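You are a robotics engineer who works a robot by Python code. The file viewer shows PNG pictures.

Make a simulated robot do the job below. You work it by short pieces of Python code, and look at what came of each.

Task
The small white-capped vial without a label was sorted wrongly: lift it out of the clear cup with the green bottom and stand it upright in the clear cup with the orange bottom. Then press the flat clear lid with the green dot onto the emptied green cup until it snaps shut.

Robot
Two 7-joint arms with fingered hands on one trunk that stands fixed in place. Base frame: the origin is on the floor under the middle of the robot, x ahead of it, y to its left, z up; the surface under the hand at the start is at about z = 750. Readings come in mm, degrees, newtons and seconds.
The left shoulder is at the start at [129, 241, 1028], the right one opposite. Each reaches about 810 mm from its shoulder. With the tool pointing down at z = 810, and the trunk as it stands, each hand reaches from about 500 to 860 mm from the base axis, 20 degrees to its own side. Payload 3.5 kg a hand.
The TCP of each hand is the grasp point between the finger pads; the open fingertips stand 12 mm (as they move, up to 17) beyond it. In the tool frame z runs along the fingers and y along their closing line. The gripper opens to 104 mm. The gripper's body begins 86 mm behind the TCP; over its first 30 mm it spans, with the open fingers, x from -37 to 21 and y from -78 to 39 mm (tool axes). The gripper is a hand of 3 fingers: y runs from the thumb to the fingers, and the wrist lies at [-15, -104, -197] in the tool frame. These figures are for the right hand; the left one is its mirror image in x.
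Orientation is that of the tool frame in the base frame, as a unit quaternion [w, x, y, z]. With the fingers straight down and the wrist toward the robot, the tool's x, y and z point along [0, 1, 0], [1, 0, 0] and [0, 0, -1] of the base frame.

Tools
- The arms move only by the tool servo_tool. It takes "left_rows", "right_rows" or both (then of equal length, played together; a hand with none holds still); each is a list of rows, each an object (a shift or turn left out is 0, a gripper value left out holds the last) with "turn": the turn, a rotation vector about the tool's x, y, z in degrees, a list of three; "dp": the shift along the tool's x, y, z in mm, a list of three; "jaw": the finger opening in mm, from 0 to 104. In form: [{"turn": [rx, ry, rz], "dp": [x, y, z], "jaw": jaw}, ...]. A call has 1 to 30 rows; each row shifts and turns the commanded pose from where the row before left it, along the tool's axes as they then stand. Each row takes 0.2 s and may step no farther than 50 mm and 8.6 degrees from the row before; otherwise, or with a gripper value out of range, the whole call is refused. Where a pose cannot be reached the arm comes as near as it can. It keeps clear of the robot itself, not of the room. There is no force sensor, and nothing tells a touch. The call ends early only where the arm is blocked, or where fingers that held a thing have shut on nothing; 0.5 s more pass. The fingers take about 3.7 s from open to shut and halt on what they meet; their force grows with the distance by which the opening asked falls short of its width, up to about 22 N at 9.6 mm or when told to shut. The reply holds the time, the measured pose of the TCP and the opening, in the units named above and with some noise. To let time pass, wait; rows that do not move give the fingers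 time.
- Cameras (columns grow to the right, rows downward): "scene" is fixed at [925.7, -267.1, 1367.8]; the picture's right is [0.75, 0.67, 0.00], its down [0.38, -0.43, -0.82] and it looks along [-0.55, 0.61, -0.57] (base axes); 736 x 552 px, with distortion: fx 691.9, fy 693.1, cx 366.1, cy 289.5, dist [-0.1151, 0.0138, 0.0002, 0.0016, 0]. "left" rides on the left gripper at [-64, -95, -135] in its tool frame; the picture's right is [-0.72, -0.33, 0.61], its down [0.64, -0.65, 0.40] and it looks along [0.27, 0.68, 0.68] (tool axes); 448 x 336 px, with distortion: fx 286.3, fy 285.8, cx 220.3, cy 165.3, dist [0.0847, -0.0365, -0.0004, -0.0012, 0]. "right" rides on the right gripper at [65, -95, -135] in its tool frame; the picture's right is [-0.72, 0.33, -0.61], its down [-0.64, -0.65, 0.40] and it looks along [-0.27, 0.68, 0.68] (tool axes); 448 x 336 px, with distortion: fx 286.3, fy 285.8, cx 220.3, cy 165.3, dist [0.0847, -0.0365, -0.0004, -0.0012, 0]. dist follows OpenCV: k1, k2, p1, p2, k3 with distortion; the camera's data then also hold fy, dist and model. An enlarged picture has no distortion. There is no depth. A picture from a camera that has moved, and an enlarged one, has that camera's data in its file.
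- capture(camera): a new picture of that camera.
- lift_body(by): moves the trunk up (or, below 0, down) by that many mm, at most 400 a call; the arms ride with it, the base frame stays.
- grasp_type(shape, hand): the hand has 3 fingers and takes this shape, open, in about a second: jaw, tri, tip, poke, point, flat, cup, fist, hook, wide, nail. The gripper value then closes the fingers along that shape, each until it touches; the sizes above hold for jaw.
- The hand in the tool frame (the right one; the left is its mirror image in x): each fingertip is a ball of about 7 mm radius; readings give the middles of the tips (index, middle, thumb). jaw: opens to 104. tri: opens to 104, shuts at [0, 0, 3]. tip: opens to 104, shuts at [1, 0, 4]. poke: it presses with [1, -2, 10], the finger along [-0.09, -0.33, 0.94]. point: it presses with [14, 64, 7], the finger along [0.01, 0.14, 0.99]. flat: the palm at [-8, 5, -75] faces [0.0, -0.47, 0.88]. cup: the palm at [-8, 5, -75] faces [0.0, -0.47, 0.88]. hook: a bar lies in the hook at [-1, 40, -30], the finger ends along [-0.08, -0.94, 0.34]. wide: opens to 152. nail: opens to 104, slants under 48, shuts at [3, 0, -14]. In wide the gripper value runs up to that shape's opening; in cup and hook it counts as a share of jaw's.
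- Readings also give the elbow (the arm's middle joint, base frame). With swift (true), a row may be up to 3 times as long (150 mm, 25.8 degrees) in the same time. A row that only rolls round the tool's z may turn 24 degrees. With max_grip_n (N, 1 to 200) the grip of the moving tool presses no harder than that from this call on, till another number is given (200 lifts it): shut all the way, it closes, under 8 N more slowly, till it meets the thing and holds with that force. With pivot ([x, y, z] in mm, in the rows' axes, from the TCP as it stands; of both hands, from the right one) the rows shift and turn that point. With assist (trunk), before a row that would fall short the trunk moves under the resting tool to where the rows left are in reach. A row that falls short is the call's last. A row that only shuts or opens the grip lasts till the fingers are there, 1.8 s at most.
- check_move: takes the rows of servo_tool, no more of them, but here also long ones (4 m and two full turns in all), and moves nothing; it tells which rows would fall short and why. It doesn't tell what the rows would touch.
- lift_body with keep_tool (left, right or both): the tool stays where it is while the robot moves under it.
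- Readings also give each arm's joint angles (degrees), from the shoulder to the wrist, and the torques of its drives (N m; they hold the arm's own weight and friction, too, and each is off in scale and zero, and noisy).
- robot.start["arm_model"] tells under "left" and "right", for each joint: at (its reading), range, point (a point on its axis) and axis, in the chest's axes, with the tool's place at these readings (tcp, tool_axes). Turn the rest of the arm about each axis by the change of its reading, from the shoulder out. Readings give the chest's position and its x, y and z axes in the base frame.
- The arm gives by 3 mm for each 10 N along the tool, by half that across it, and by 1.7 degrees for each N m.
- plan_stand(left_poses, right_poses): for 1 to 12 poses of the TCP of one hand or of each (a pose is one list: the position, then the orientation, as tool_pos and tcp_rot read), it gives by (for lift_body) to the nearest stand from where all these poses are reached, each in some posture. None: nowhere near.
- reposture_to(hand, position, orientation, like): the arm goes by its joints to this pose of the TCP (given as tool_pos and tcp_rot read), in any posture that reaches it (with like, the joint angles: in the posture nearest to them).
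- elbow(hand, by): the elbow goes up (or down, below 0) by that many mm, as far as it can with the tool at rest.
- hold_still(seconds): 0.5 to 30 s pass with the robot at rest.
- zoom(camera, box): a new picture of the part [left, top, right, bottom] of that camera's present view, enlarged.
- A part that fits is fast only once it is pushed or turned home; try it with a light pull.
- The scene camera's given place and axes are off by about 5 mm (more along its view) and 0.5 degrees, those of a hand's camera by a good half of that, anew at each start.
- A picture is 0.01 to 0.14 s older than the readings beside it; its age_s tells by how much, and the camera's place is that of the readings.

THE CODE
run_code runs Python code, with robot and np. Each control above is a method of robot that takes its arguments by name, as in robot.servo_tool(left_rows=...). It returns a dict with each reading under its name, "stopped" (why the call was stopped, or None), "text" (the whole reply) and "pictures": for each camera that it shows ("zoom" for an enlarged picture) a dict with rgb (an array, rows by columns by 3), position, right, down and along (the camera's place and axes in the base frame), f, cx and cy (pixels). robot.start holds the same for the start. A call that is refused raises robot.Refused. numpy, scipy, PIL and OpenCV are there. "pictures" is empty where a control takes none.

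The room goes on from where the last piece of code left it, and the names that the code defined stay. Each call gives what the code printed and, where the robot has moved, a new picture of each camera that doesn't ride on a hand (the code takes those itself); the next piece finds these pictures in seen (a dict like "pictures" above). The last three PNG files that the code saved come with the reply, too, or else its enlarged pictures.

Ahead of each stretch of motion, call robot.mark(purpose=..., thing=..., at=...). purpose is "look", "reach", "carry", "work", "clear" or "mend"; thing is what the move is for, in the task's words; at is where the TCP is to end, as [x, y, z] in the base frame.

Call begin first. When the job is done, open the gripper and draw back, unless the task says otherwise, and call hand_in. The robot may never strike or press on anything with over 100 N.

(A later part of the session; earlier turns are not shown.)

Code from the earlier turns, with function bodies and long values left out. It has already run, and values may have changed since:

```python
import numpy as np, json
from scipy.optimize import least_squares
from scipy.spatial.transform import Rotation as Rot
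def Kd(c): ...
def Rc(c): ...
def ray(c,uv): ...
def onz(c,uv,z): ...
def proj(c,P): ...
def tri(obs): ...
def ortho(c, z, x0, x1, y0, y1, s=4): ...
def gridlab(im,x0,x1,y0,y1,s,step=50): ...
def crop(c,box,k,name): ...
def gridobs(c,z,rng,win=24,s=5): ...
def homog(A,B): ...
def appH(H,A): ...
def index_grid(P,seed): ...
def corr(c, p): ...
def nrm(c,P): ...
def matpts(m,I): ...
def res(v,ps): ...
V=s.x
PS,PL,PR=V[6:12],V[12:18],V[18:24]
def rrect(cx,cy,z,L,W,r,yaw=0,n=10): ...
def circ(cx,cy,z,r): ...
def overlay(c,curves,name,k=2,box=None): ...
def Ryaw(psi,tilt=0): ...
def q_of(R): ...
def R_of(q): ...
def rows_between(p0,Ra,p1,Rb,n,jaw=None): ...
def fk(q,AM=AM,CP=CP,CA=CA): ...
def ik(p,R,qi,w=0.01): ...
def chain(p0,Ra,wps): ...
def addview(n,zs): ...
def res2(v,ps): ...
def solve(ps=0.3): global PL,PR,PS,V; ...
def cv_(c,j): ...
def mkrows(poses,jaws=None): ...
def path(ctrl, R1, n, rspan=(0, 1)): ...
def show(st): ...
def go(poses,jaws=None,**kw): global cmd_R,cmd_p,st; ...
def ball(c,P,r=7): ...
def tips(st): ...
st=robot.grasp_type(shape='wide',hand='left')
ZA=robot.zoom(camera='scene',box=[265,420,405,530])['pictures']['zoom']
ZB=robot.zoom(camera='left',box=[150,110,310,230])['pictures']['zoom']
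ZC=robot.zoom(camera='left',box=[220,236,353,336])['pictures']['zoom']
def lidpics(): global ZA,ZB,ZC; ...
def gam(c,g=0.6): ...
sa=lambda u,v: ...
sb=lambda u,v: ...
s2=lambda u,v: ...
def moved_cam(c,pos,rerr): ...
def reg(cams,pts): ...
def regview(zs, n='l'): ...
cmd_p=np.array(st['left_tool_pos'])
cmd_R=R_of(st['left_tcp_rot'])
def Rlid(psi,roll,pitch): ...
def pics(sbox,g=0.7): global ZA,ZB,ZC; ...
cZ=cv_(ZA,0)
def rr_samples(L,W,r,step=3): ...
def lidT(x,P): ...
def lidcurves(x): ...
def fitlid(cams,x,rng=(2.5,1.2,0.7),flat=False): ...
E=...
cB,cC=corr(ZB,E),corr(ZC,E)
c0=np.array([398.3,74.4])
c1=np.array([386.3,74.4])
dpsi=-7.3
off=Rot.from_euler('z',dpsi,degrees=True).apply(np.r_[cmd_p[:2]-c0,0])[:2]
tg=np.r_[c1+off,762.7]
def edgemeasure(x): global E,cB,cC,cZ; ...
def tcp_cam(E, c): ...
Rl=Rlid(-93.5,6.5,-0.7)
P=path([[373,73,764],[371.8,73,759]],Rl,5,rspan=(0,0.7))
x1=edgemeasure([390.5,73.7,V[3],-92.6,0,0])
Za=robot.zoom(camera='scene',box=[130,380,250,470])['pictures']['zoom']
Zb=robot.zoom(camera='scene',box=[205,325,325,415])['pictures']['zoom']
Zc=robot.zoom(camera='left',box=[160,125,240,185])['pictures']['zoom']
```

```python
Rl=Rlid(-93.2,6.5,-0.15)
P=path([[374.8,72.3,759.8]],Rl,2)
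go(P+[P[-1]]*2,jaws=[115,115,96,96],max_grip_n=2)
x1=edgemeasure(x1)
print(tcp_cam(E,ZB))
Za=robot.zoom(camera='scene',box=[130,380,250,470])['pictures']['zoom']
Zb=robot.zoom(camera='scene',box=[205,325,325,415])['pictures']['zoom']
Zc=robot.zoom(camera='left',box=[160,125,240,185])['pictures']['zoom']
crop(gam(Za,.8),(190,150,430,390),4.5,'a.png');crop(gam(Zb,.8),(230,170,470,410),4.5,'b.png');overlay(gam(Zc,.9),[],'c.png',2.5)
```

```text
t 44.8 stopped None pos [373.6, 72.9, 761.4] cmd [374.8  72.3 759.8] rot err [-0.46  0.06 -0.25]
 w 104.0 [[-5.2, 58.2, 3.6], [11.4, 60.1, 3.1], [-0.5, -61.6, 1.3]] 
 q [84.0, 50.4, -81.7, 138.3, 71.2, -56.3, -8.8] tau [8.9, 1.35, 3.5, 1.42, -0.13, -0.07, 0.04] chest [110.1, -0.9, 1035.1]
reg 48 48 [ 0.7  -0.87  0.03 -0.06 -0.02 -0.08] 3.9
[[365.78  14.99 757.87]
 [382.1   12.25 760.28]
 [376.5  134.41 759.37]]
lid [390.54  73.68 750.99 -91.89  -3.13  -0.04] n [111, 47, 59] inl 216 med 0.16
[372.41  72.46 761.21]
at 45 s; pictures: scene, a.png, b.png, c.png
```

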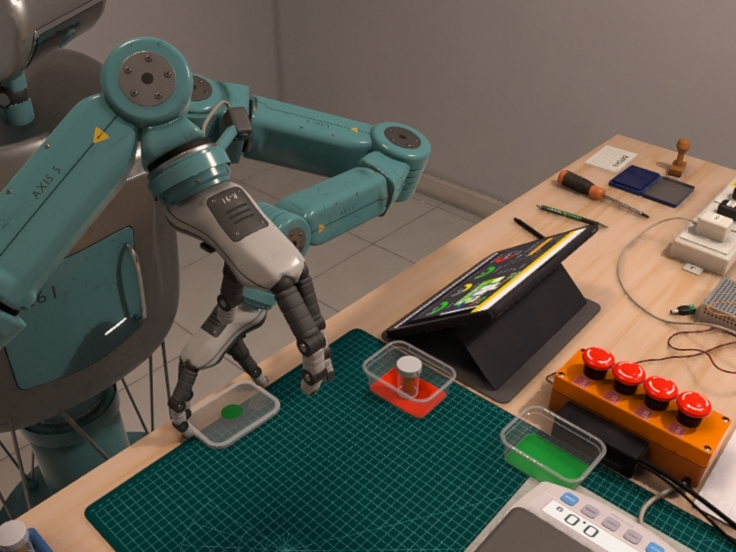

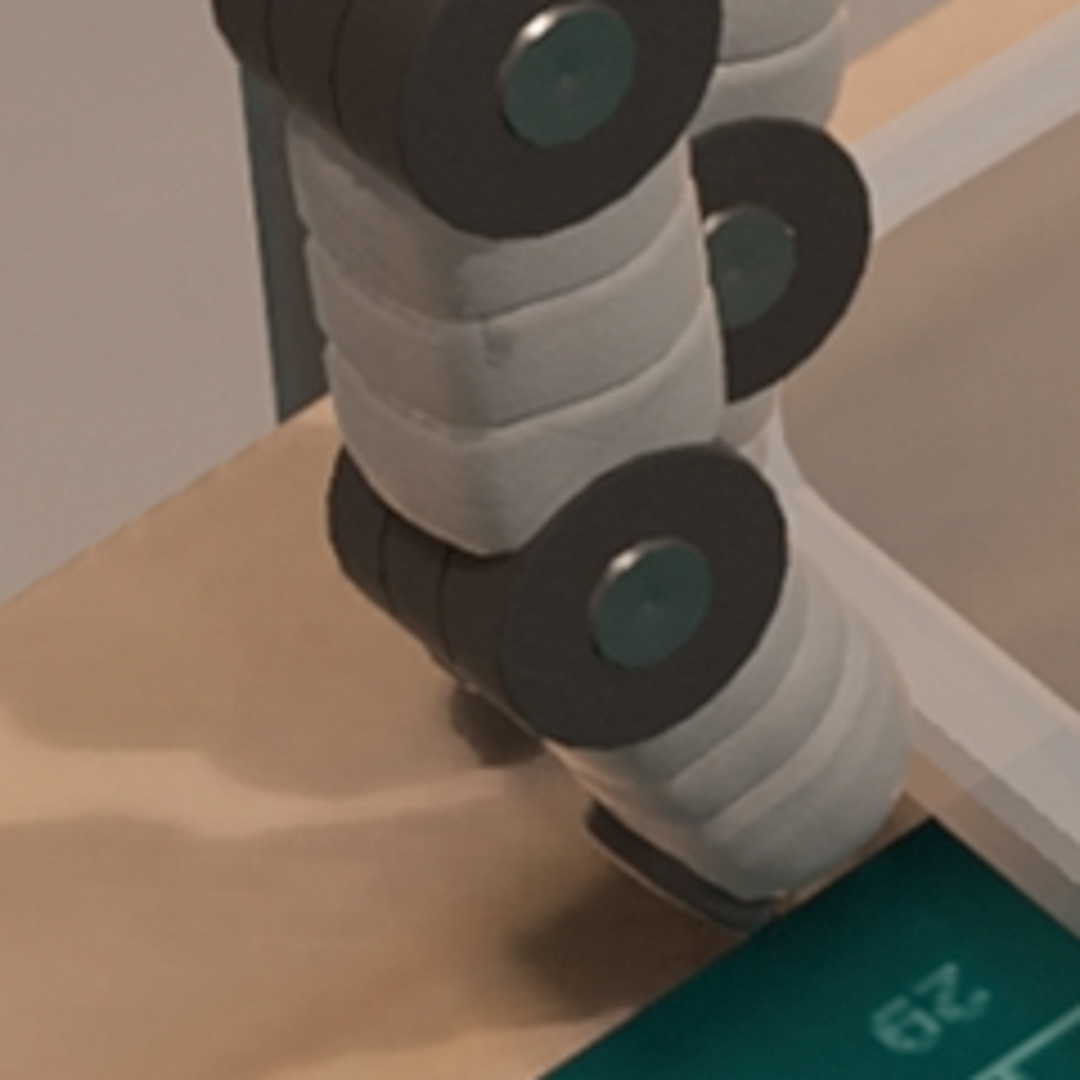

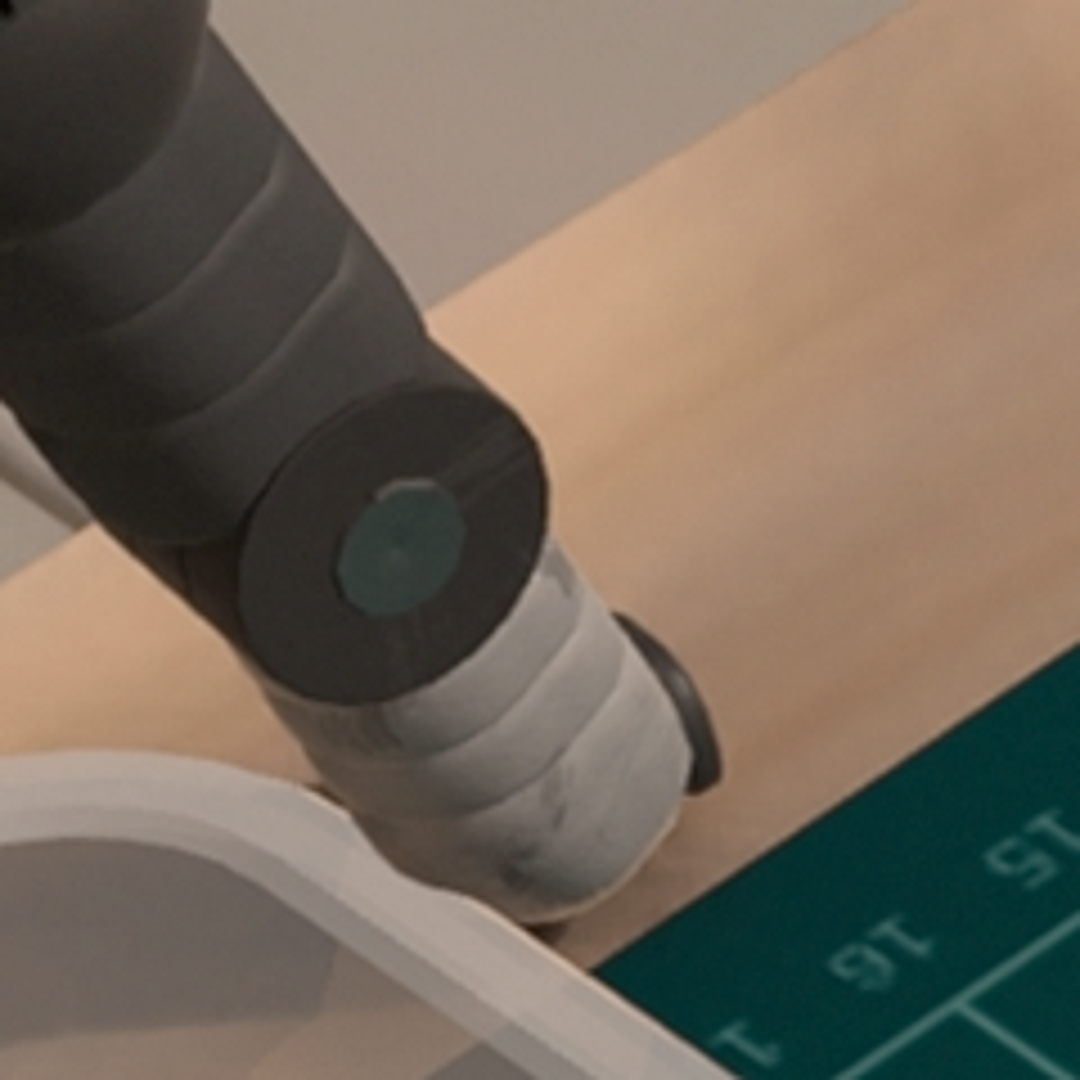

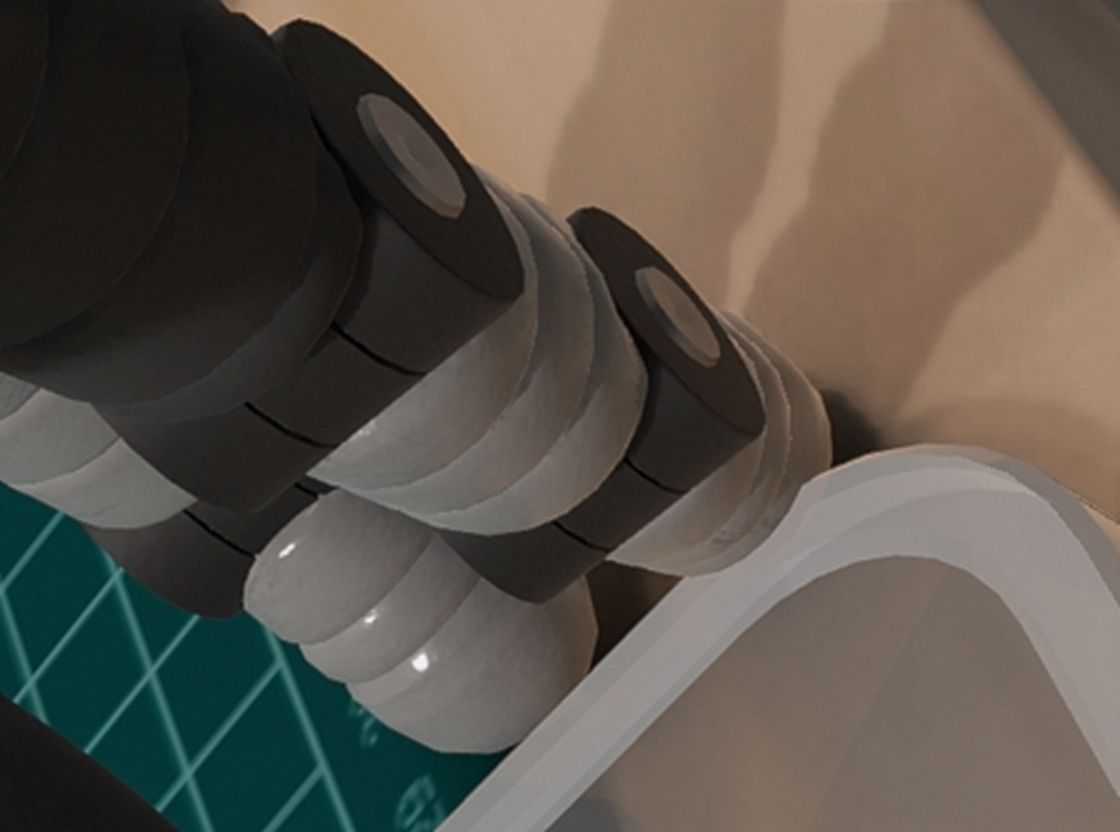

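```python
go(path([[373.6,72.3,756.5]],Rl,3))
x1=edgemeasure(x1);print(tcp_cam(E,ZB))
Za=robot.zoom(camera='scene',box=[130,380,250,470])['pictures']['zoom']
Zb=robot.zoom(camera='scene',box=[205,325,325,415])['pictures']['zoom']
Zc=robot.zoom(camera='left',box=[160,125,240,185])['pictures']['zoom']
crop(gam(Za,.8),(190,150,430,390),4.5,'a.png');crop(gam(Zb,.8),(230,170,470,410),4.5,'b.png');overlay(gam(Zc,.9),[],'c.png',2.5)
```

```text
t 45.7 stopped None pos [373.8, 71.8, 759.7] cmd [373.6  72.3 756.5] rot err [-0.68  0.29 -0.26]
 w 104.3 [[-5.2, 58.2, 3.6], [11.4, 60.1, 3.1], [-0.5, -61.6, 1.3]] 
 q [83.6, 50.5, -81.8, 138.5, 70.6, -55.9, -8.7] tau [6.76, 0.91, 1.74, 0.65, -0.13, -0.31, 0.06] chest [109.8, -0.7, 1035.1]
reg 46 46 [ 0.44 -1.53 -0.71 -0.06  0.04 -0.07] 6.3
[[365.98  13.88 756.38]
 [382.29  11.15 758.86]
 [376.72 133.3  757.43]]
lid [390.71  73.58 751.04 -91.81  -2.91   0.05] n [113, 46, 56] inl 202 med 0.23
[372.19  71.33 760.51]
at 46 s; pictures: scene, a.png, b.png, c.png
```

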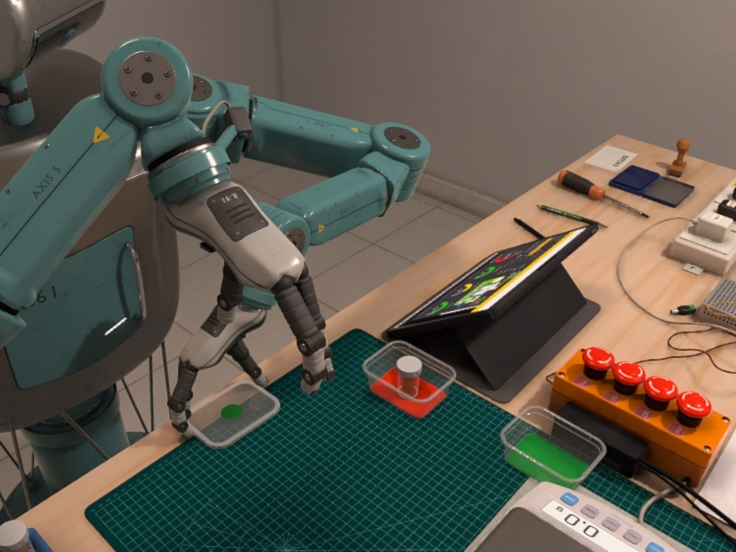

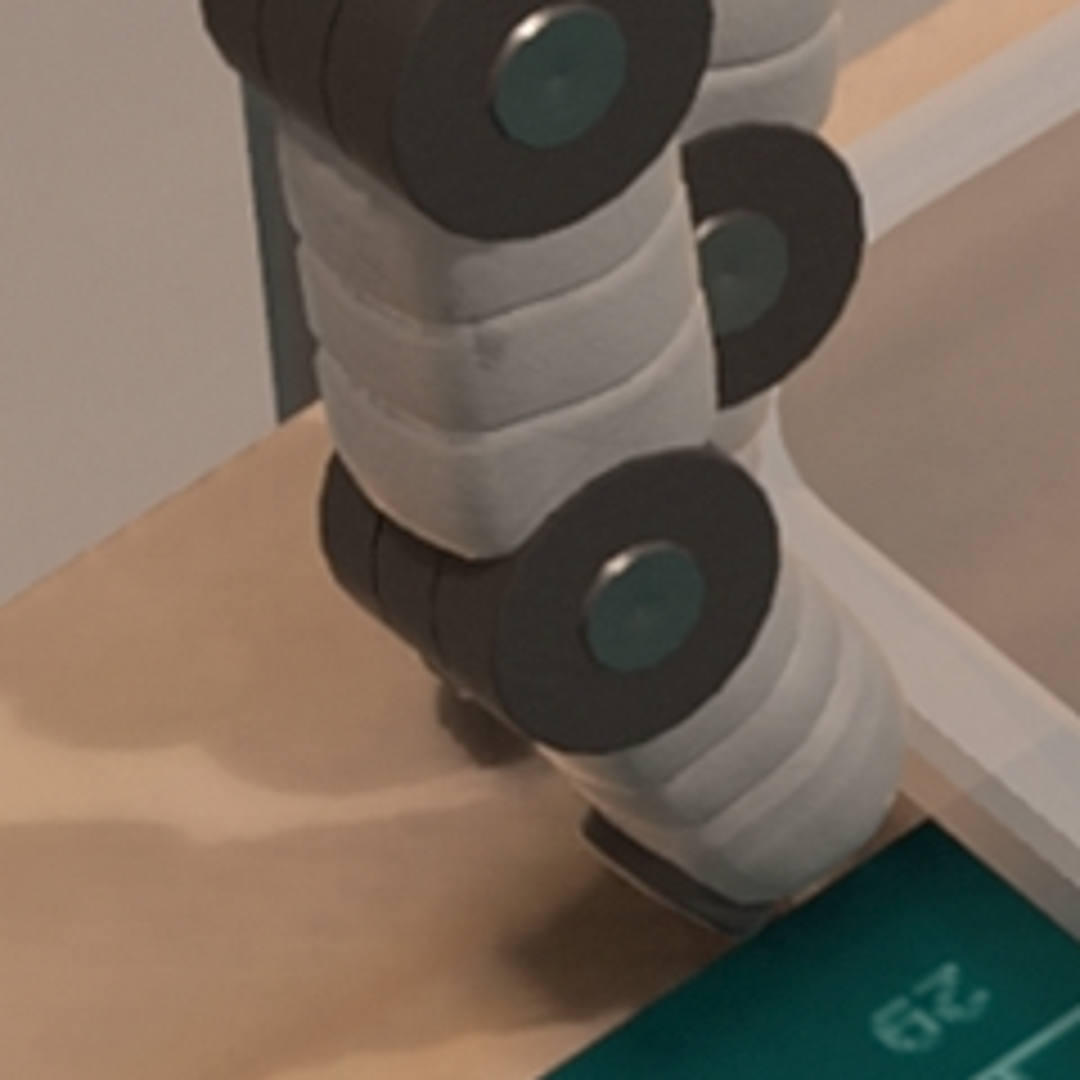

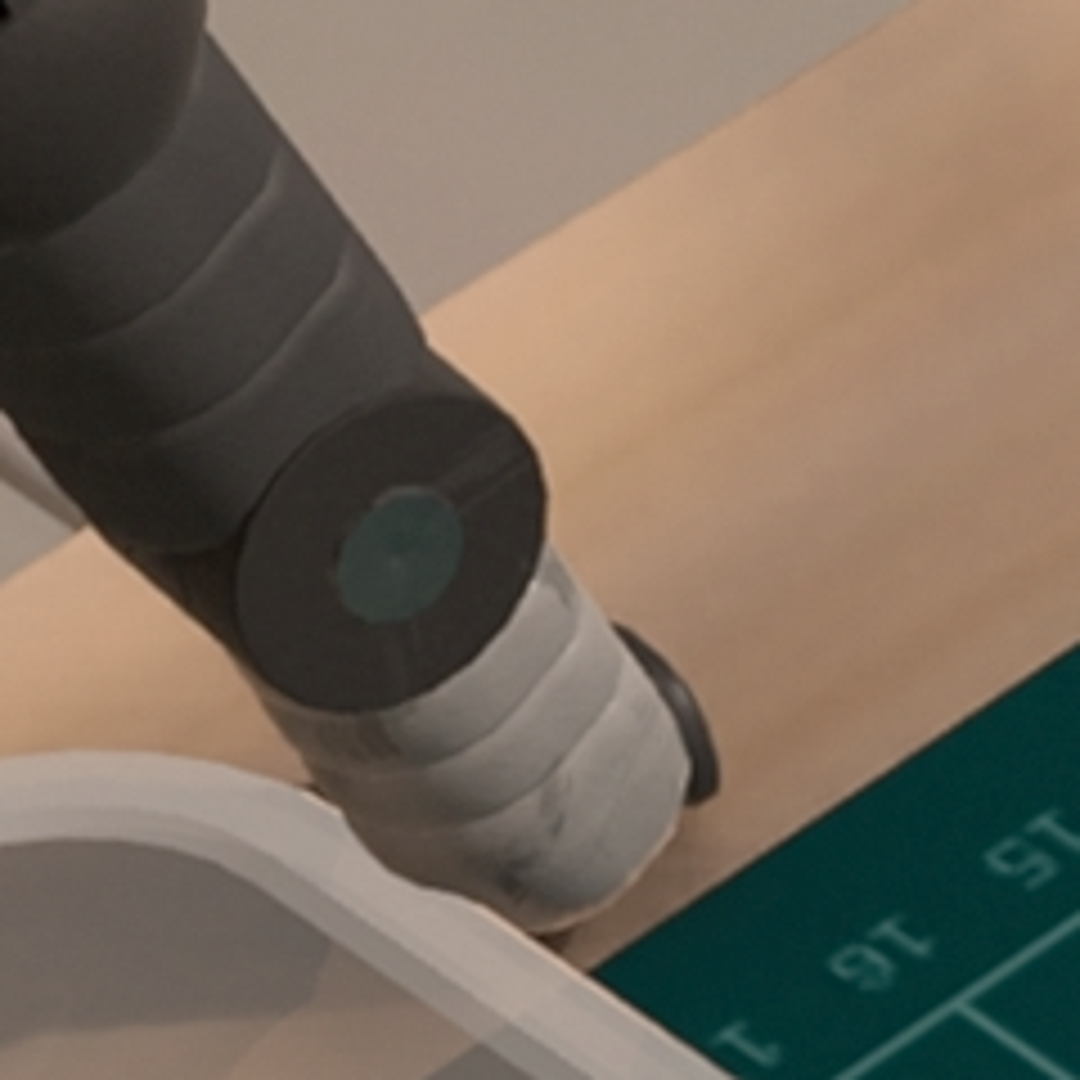

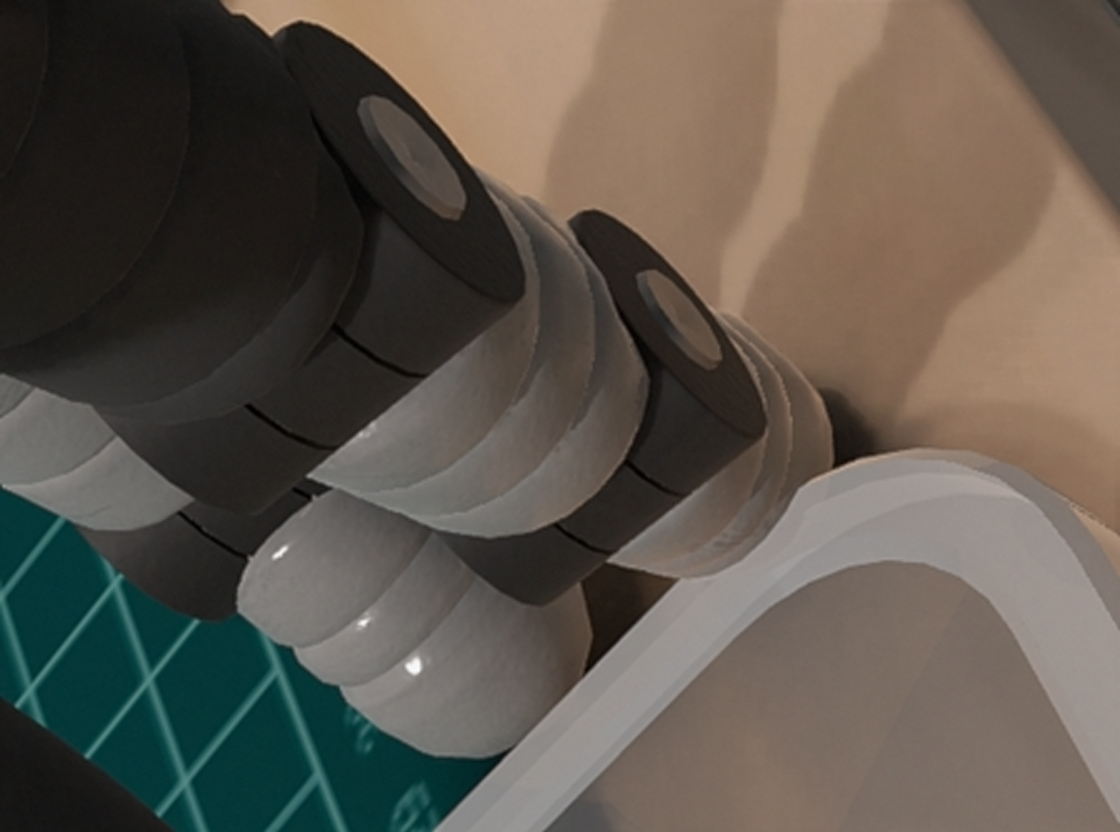

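```python
robot.mark(purpose='carry',thing='flat clear lid with the green dot',at=[728,249,800])
go([(np.array([374.2,72.3,z]),Rl) for z in (760,762.5,765,768)])
r1=robot.zoom(camera='scene',box=[155,340,325,467]);r2=robot.zoom(camera='left',box=[110,111,410,336]);r3=robot.zoom(camera='scene',box=[155,340,325,467])
print(r1['text'],r3['text'])
for r,n in ((r1,'a'),(r2,'b'),(r3,'c')): overlay(gam(r['pictures']['zoom']),[],n+'.png',2)
```

```text
t 46.9 stopped None pos [373.7, 72.2, 767.6] cmd [374.2  72.3 768. ] rot err [-0.12 -0.07 -0.12]
 w 96.7 [[-6.9, 50.5, 5.3], [10.1, 56.4, 3.3], [-0.5, -54.4, 2.7]] 
 q [84.9, 50.2, -81.0, 138.8, 72.3, -57.3, -8.1] tau [9.07, 0.4, 4.31, 2.0, 0.14, 0.39, 0.06] chest [110.2, -0.8, 1035.0]
4.22 times; it has an f, cx and cy of its own 4.22 times; it has an f, cx and cy of its own
at 47 s; pictures: scene, a.png, b.png, c.png
```

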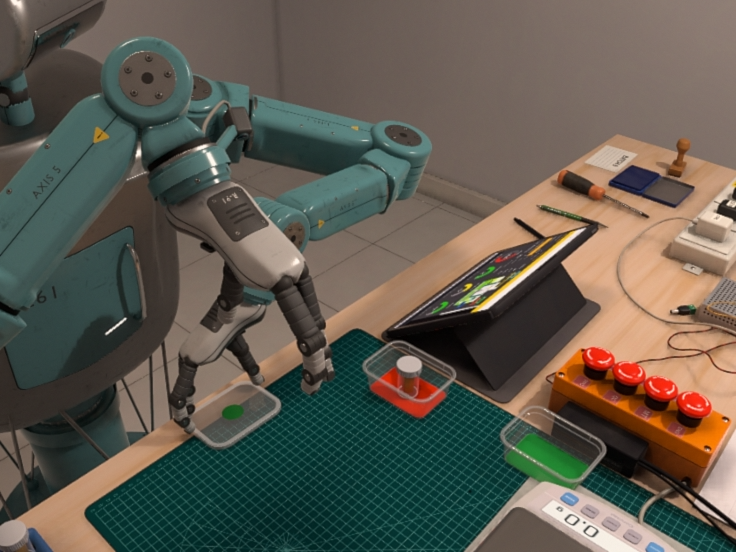

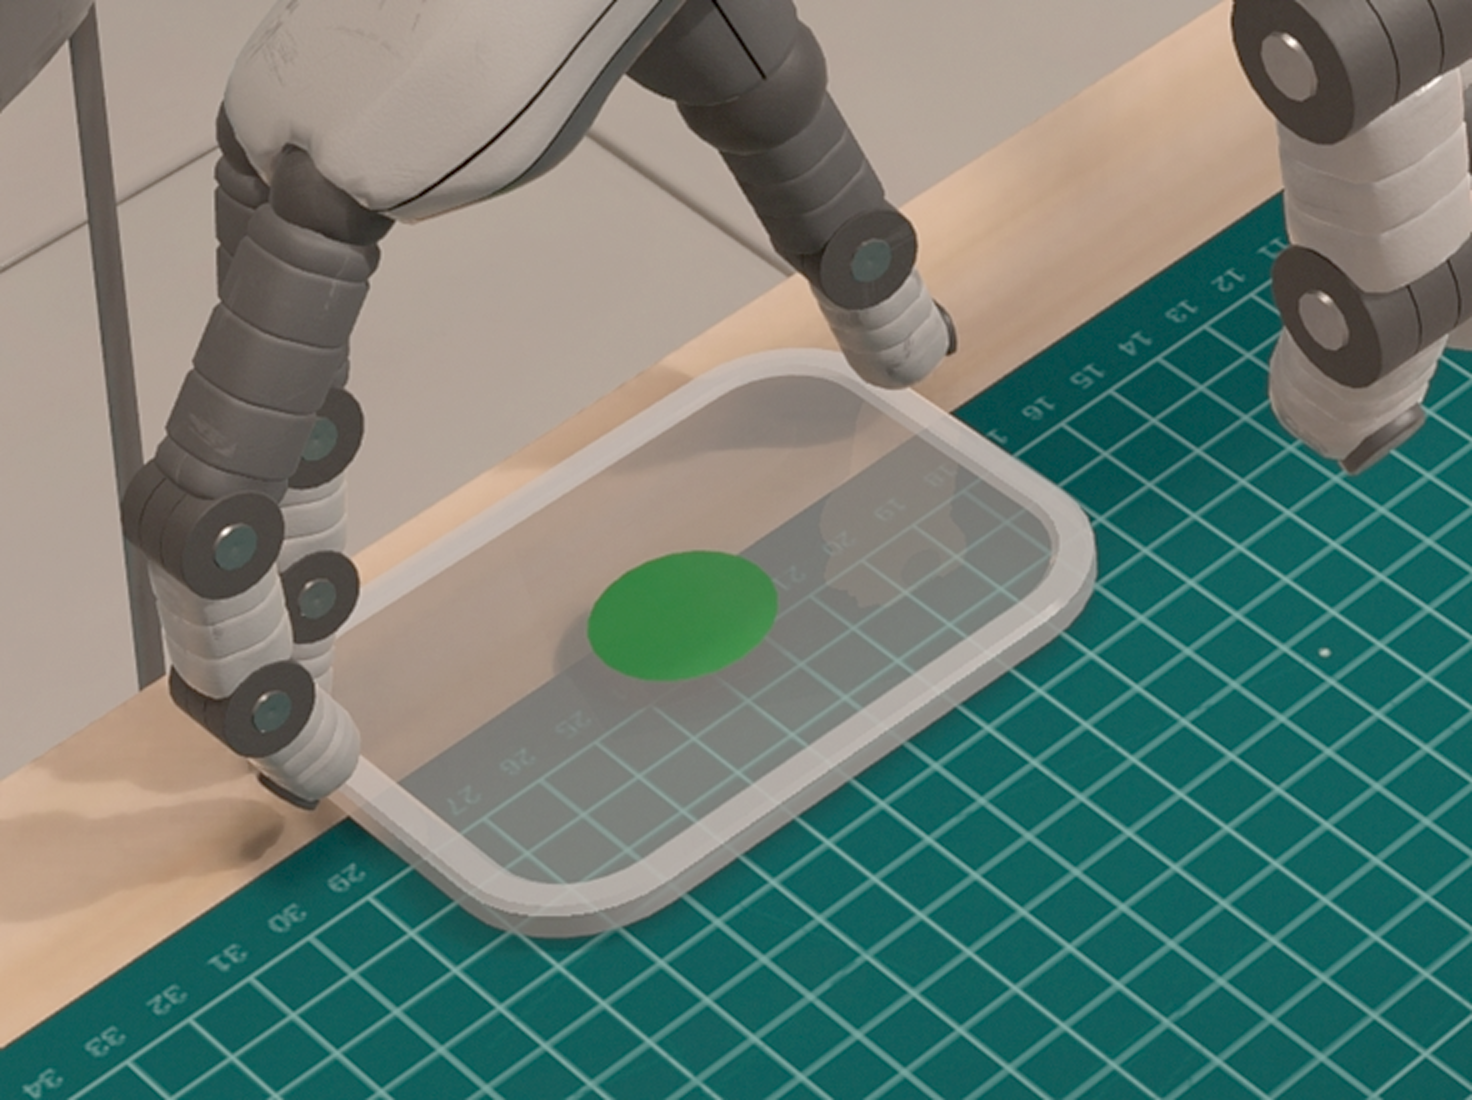

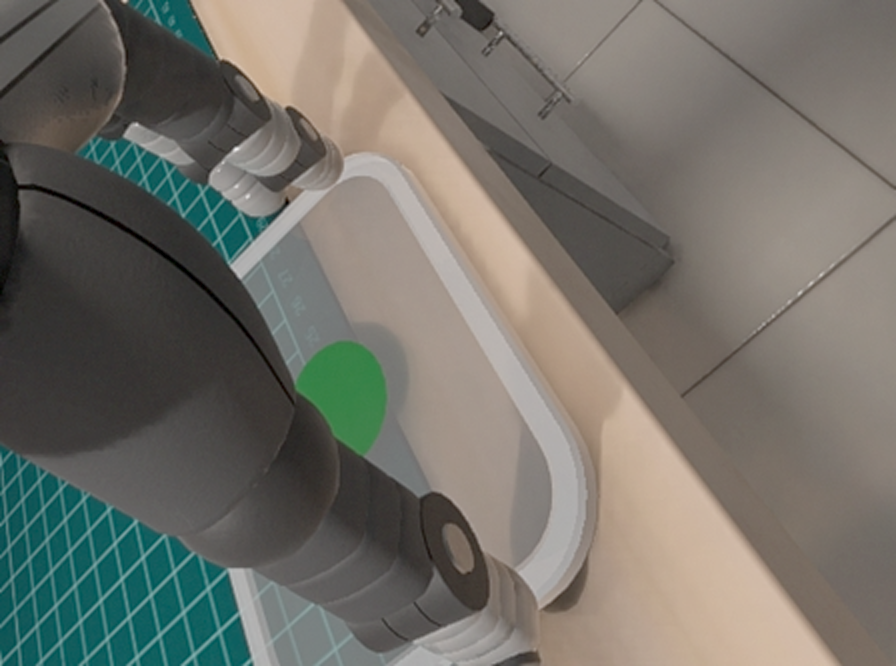

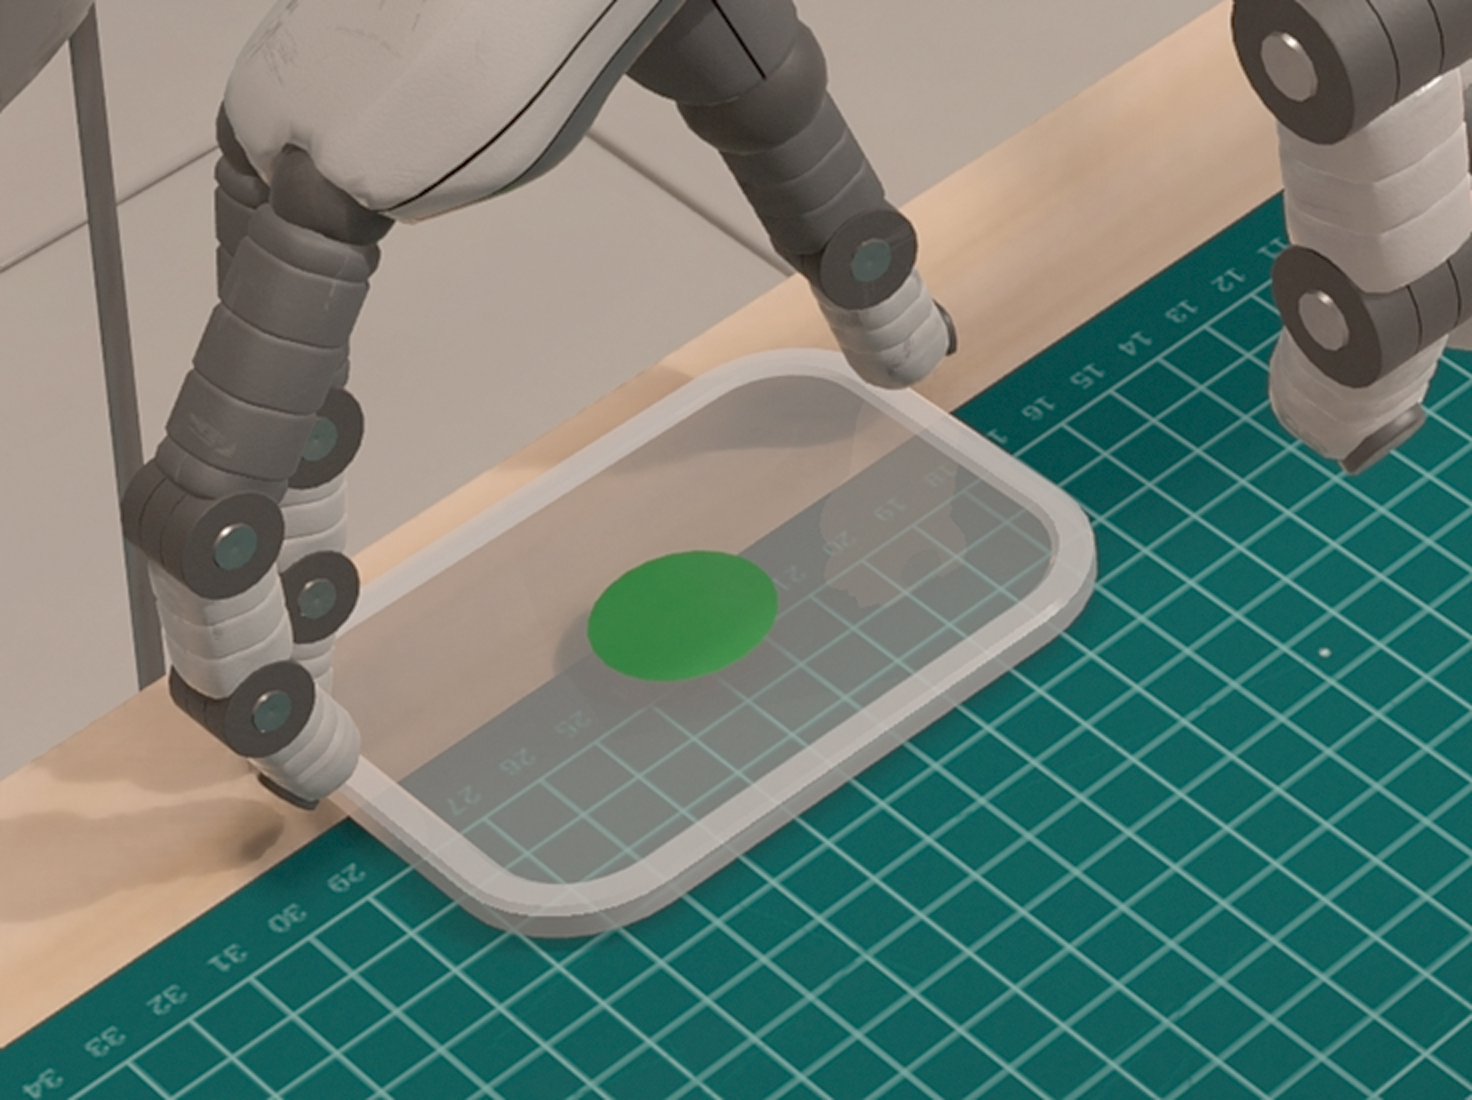

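```python
robot.mark(purpose='mend',thing='flat clear lid with the green dot',at=[392,74,765])
go(path([[378,73,781],[393,74,781]],Rlid(-92,0,0),5))
st=robot.grasp_type(shape='nail',hand='left');show(st)
go(path([[393,74,774]],cmd_R,3),jaws=[75]*3,max_grip_n=200)
x1=edgemeasure([391.3,74,V[3],-92,0,0]);print(tcp_cam(E,ZB))
ZD=robot.zoom(camera='left',box=[200,226,346,336])['pictures']['zoom']
overlay(gam(ZA),[],'a.png',2);overlay(gam(ZD),[],'c.png',2.5)
```

```text
t 48.4 stopped None pos [391.8, 74.5, 781.4] cmd [393.  74. 781.] rot err [-0.34  0.01 -0.05]
 w 96.2 [[-6.9, 50.5, 5.3], [10.8, 55.1, 3.2], [-0.2, -55.6, 2.7]] 
 q [88.5, 48.7, -80.1, 130.9, 85.6, -58.2, -13.3] tau [10.56, 0.17, 5.07, 1.94, 0.14, 0.38, 0.09] chest [108.8, -0.8, 1034.5]
t 49.3 stopped None pos [391.7, 74.4, 781.6] cmd [393.  74. 781.] rot err [-0.34  0.12 -0.05]
 w 92.6 [[-0.4, 57.3, 3.2], [9.2, -2.7, -43.3], [0.0, -58.6, 1.9]] 
 q [88.5, 48.7, -80.0, 131.0, 85.5, -58.2, -13.3] tau [9.77, 0.65, 4.77, 1.56, 0.24, 0.43, 0.07] chest [108.6, -0.8, 1034.5]
t 50.5 stopped None pos [392.5, 73.9, 773.9] cmd [393.  74. 774.] rot err [-0.34  0.12 -0.05]
 w 72.0 [[0.1, 41.5, 3.4], [9.4, -4.1, -47.8], [1.1, -41.5, 3.3]] 
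 q [87.6, 48.7, -80.5, 130.7, 84.5, -57.7, -13.6] tau [9.81, 0.85, 4.7, 1.8, 0.22, 0.43, 0.07] chest [108.6, -0.8, 1034.5]
reg 33 33 [ 1.5  -1.48 -0.06 -0.02 -0.03 -0.02] 6.0
[[391.2   32.4  770.75]
 [401.94  77.97 821.69]
 [395.02 115.32 770.35]]
lid [391.74  74.17 750.5  -91.28   0.01  -0.1 ] n [113, 45, 48] inl 201 med 0.16
[390.35  73.51 773.59]
at 51 s; pictures: scene, b.png, a.png, c.png
```

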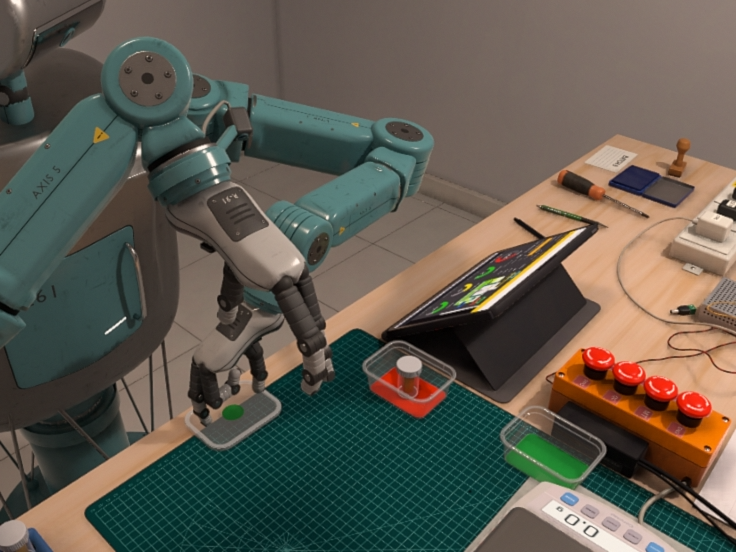

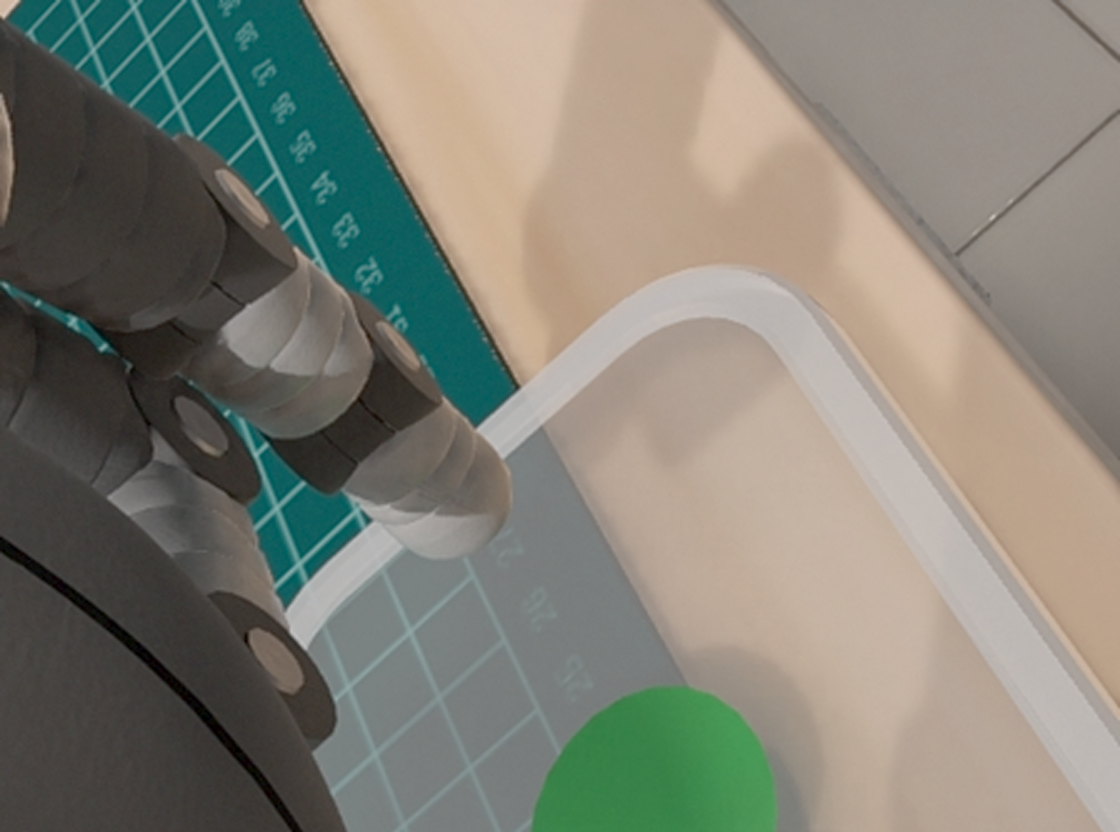

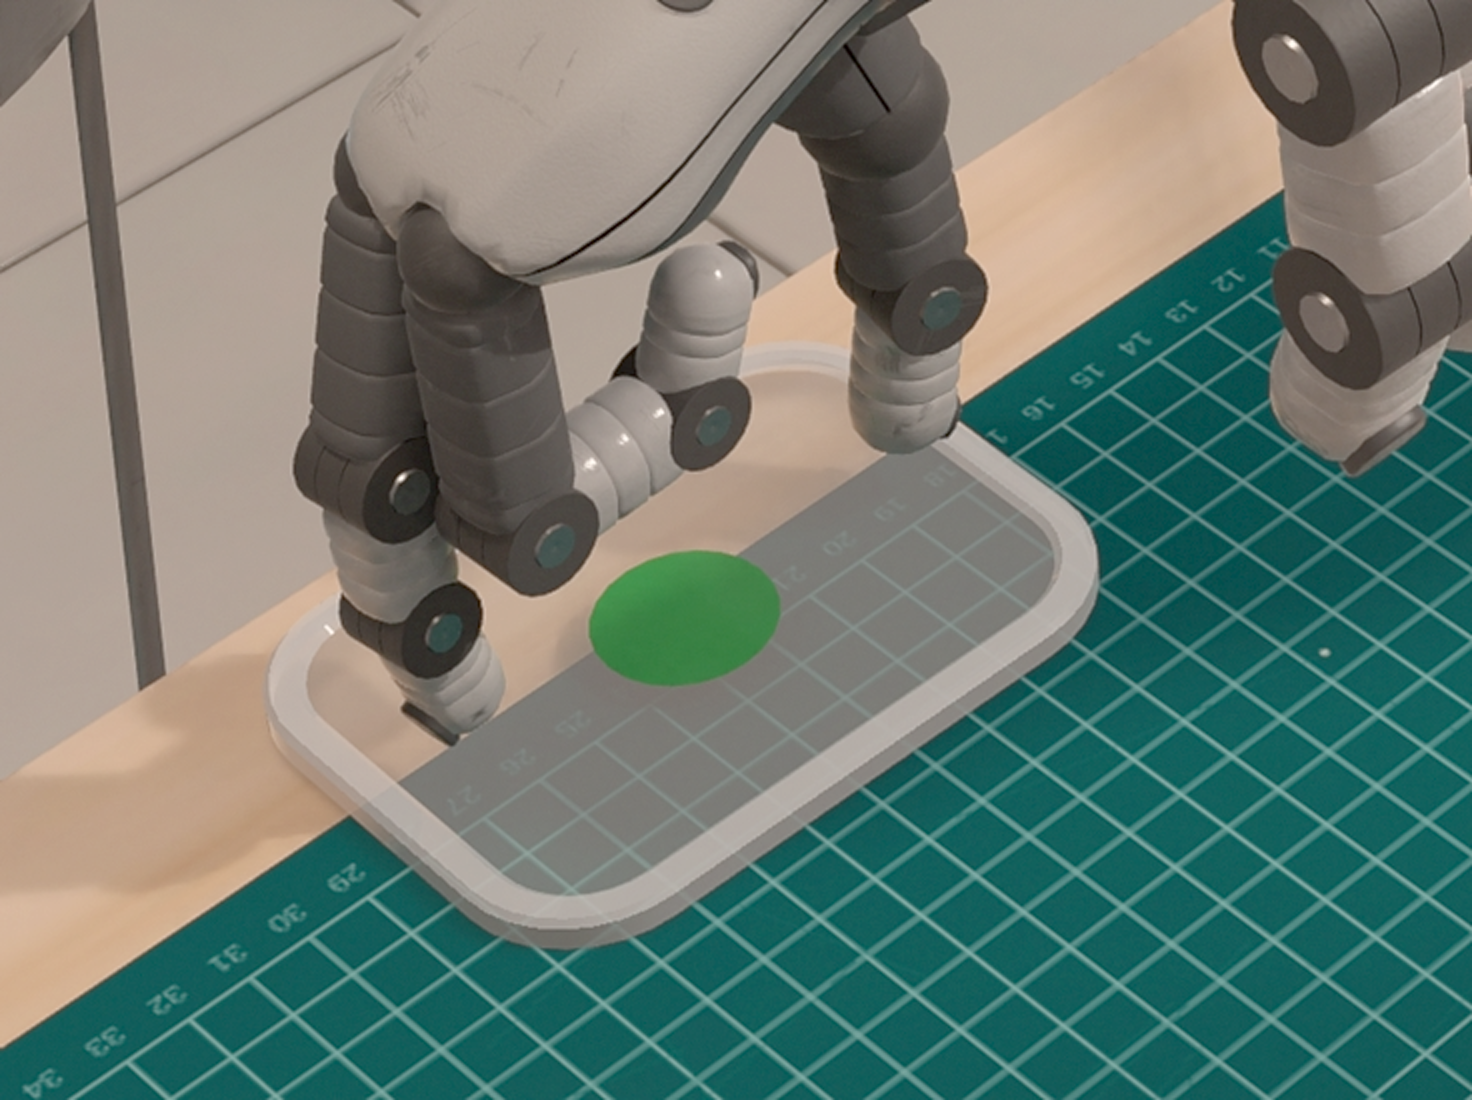

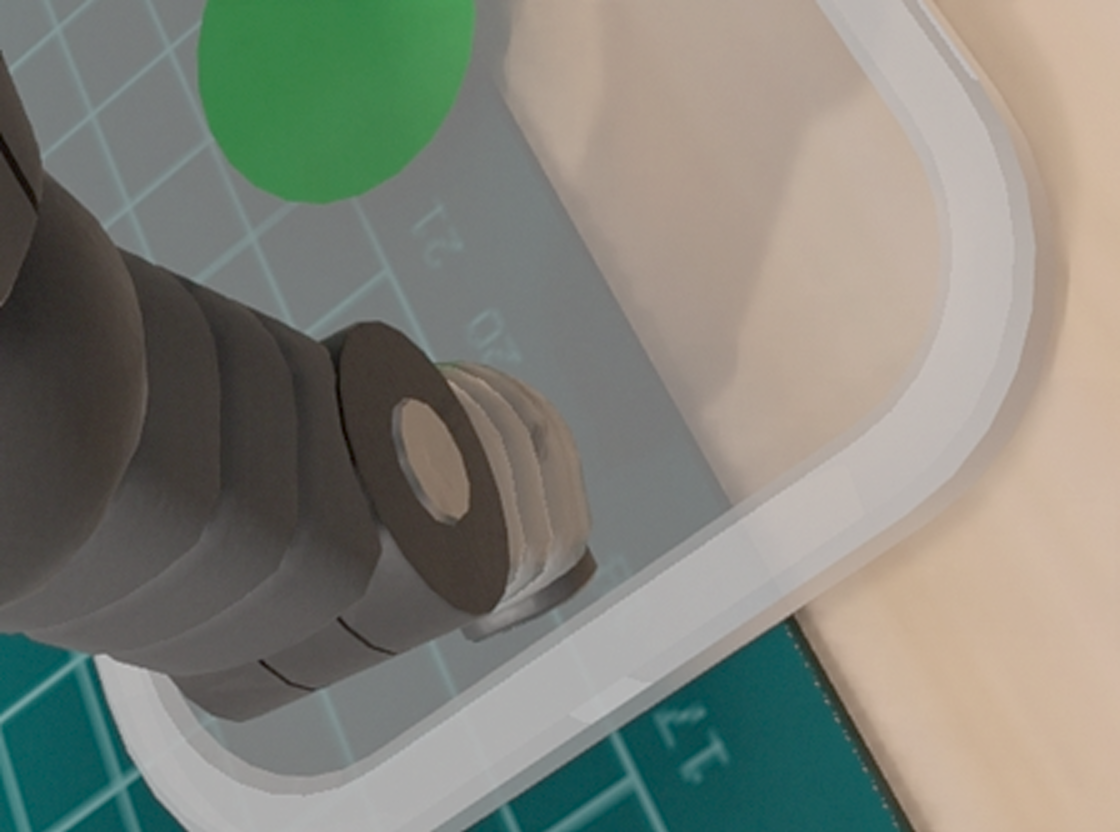

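```python
cD=corr(ZD,E)
def joint(ball_,r1,r2,half,L):
    def f(t):
        a=r1[0]+t[0]*r1[1];b=r2[0]+t[1]*r2[1];m=(a+b)/2
        return [np.linalg.norm(a-b)-2*half,np.linalg.norm(m-ball_)-L,(a-b)@(m-ball_)/L]
    t0=[(ball_+[0,0,L]+d-r[0])@r[1] for r,d in ((r1,[half,0,0]),(r2,[-half,0,0]))]
    s=least_squares(f,t0);a=r1[0]+s.x[0]*r1[1];b=r2[0]+s.x[1]*r2[1];return (a+b)/2,a-b,s.fun
bi=tri([(cZ,s2(457,686)),(cB,sb(443,490))]);bt=tri([(cZ,s2(903,399)),(cD,sb(462,490))]);print(bi,bt)
J=joint(bi[0],ray(cZ,s2(445,633)),ray(cB,sb(399,346)),8,16.5);print('index DIP',J,J[0]-bi[0])
J2=joint(J[0],ray(cZ,s2(409,492)),ray(cB,sb(242,197)),9,25.5);print('index PIP',J2,J2[0]-J[0])
J3=joint(bt[0],ray(cZ,s2(940,309)),ray(cD,sb(436,459)),10.3,21.7);print('thumb IP',J3,J3[0]-bt[0])
print('middle PIP',onz(cZ,s2(555,546),800),onz(cB,sb(202,426),800),onz(cZ,s2(555,546),805),onz(cB,sb(202,426),805))
qn=np.array(st['left_joint angles'])
for end,psi in (([346,150,764],-181),([346,190,764],-181),([420,40,764],-1),([450,74,764],-1)):
    q=qn.copy();print(end)
    for t in np.linspace(0,1,5)[1:]:
        q,e=ik(np.array([393,74,765])*(1-t)+t*np.array(end),Ryaw(-92*(1-t)+psi*t),q);print('  ',q,round(e,2),fk(q)[2][3],fk(q)[2][5])
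    r=robot.check_move(left_rows=chain(cmd_p,cmd_R,[([393,74,765],-92,1),(end,psi,10),([328,end[1],780],-90,5),([328,end[1],740],-90,1)]));print(r['text'].split('\n')[0])
```

```text
(array([389.46,  36.33, 767.8 ]), [0.23008752826842355, 0.23008752826846135]) (array([392.41, 117.1 , 768.95]), [0.11702422316842737, 0.11702422316831355])
index DIP (array([387.73,  32.88, 784.28]), array([15.61, -0.36,  1.63]), array([-0.3 ,  0.42,  0.07])) [-1.73 -3.45 16.48]
index PIP (array([384.88,  32.91, 810.14]), array([17.51, -1.26,  2.03]), array([-0.33,  0.52,  0.1 ])) [-2.85  0.03 25.87]
thumb IP (array([392.49, 121.13, 791.42]), array([19.25, -4.98,  1.01]), array([-0.69,  1.13,  0.19])) [ 0.08  4.03 22.48]
middle PIP [406.72  45.38 800.  ] [393.75  41.14 800.  ] [411.25  42.6  805.  ] [390.72  47.3  805.  ]
[346, 150, 764]
   [ 85.86  47.46 -78.74 124.61  99.6  -65.82 -43.55] 0.0 [339.97 443.81 949.7 ] [437.97 181.92 962.01]
   [ 86.31  44.44 -78.35 120.11 108.3  -77.79 -65.3 ] 0.0 [350.28 431.74 947.75] [455.68 172.82 961.75]
   [ 87.54  40.85 -79.65 117.97 111.85 -89.59 -82.26] 0.0 [362.62 416.52 947.89] [460.56 154.66 961.5 ]
   [ 88.85  37.54 -81.88 118.88 112.02 -99.96 -96.59] 0.0 [373.35 401.86 949.04] [450.13 132.97 961.24]
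left hand would fall short: row 16 (row 16: joint 4 at its end (1 is at the shoulder); short by 4.0 mm and 6.0 degrees; the last pose is in reach with the trunk moved by 50.0 mm; with assist the robot looks for a place from which the rows are in reach)
[346, 190, 764]
   [ 85.53  49.37 -78.31 125.01 100.5  -66.14 -45.19] 0.0 [333.16 451.24 951.29] [437.97 191.92 962.01]
   [ 85.83  48.12 -77.71 120.94 109.39 -78.74 -68.04] 0.0 [337.84 446.48 950.97] [455.68 192.82 961.75]
   [ 86.96  46.36 -78.86 119.48 112.55 -91.14 -85.93] 0.0 [345.04 439.44 952.32] [460.56 184.66 961.49]
   [  88.13   45.13  -80.89  121.38  111.9  -101.99 -101.33] 0.0 [350.29 434.37 954.35] [450.13 172.97 961.24]
left hand would fall short: row 16 (row 16: joint 4 at its end (1 is at the shoulder); short by 2.0 mm and 4.0 degrees; another posture of the arm reaches the last pose; with assist the robot looks for a place from which the rows are in reach)
[420, 40, 764]
   [ 81.23  47.35 -77.64 137.14  60.63 -62.48  19.54] 0.0 [333.46 443.47 933.31] [376.95 168.46 962.02]
   [ 76.6   41.03 -75.85 141.51  42.27 -78.33  48.27] 0.0 [343.4  417.63 907.14] [345.63 143.12 961.77]
   [ 74.03  30.6  -76.53 141.45  30.7  -99.1   70.65] 0.0 [360.87 370.12 881.83] [323.8  104.37 961.51]
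   [  79.84   20.3   -83.35  136.25   30.4  -115.     96.43] 0.0 [389.65 318.47 894.15] [315.89  56.93 961.25]
left hand would fall short: row 13, 14, 15, 16 (row 13: joint 4 at its end (1 is at the shoulder); short by 11.0 mm and 9.0 degrees; another posture of the arm reaches the last pose; with assist the robot looks for a place from which the rows are in reach)
[450, 74, 764]
   [ 81.95  49.12 -77.79 136.06  62.69 -60.89  17.03] 0.0 [328.89 450.29 938.57] [384.45 176.96 962.02]
   [ 77.64  45.26 -75.29 139.9   45.22 -73.95  44.77] 0.0 [333.8  435.3  918.15] [360.63 160.12 961.77]
   [ 75.38  37.52 -74.9  140.16  33.96 -92.22  67.06] 0.0 [349.71 402.33 897.46] [346.3  129.87 961.51]
   [  73.91   28.    -74.52  135.94   27.86 -110.71   84.91] 0.0 [365.64 357.77 879.08] [345.89  90.93 961.25]
left hand would fall short: row 13, 14, 15, 16 (row 13: joint 4 at its end (1 is at the shoulder); short by 16.0 mm and 10.0 degrees; another posture of the arm reaches the last pose; with assist the robot looks for a place from which the rows are in reach)
at 51 s; pictures: scene
```

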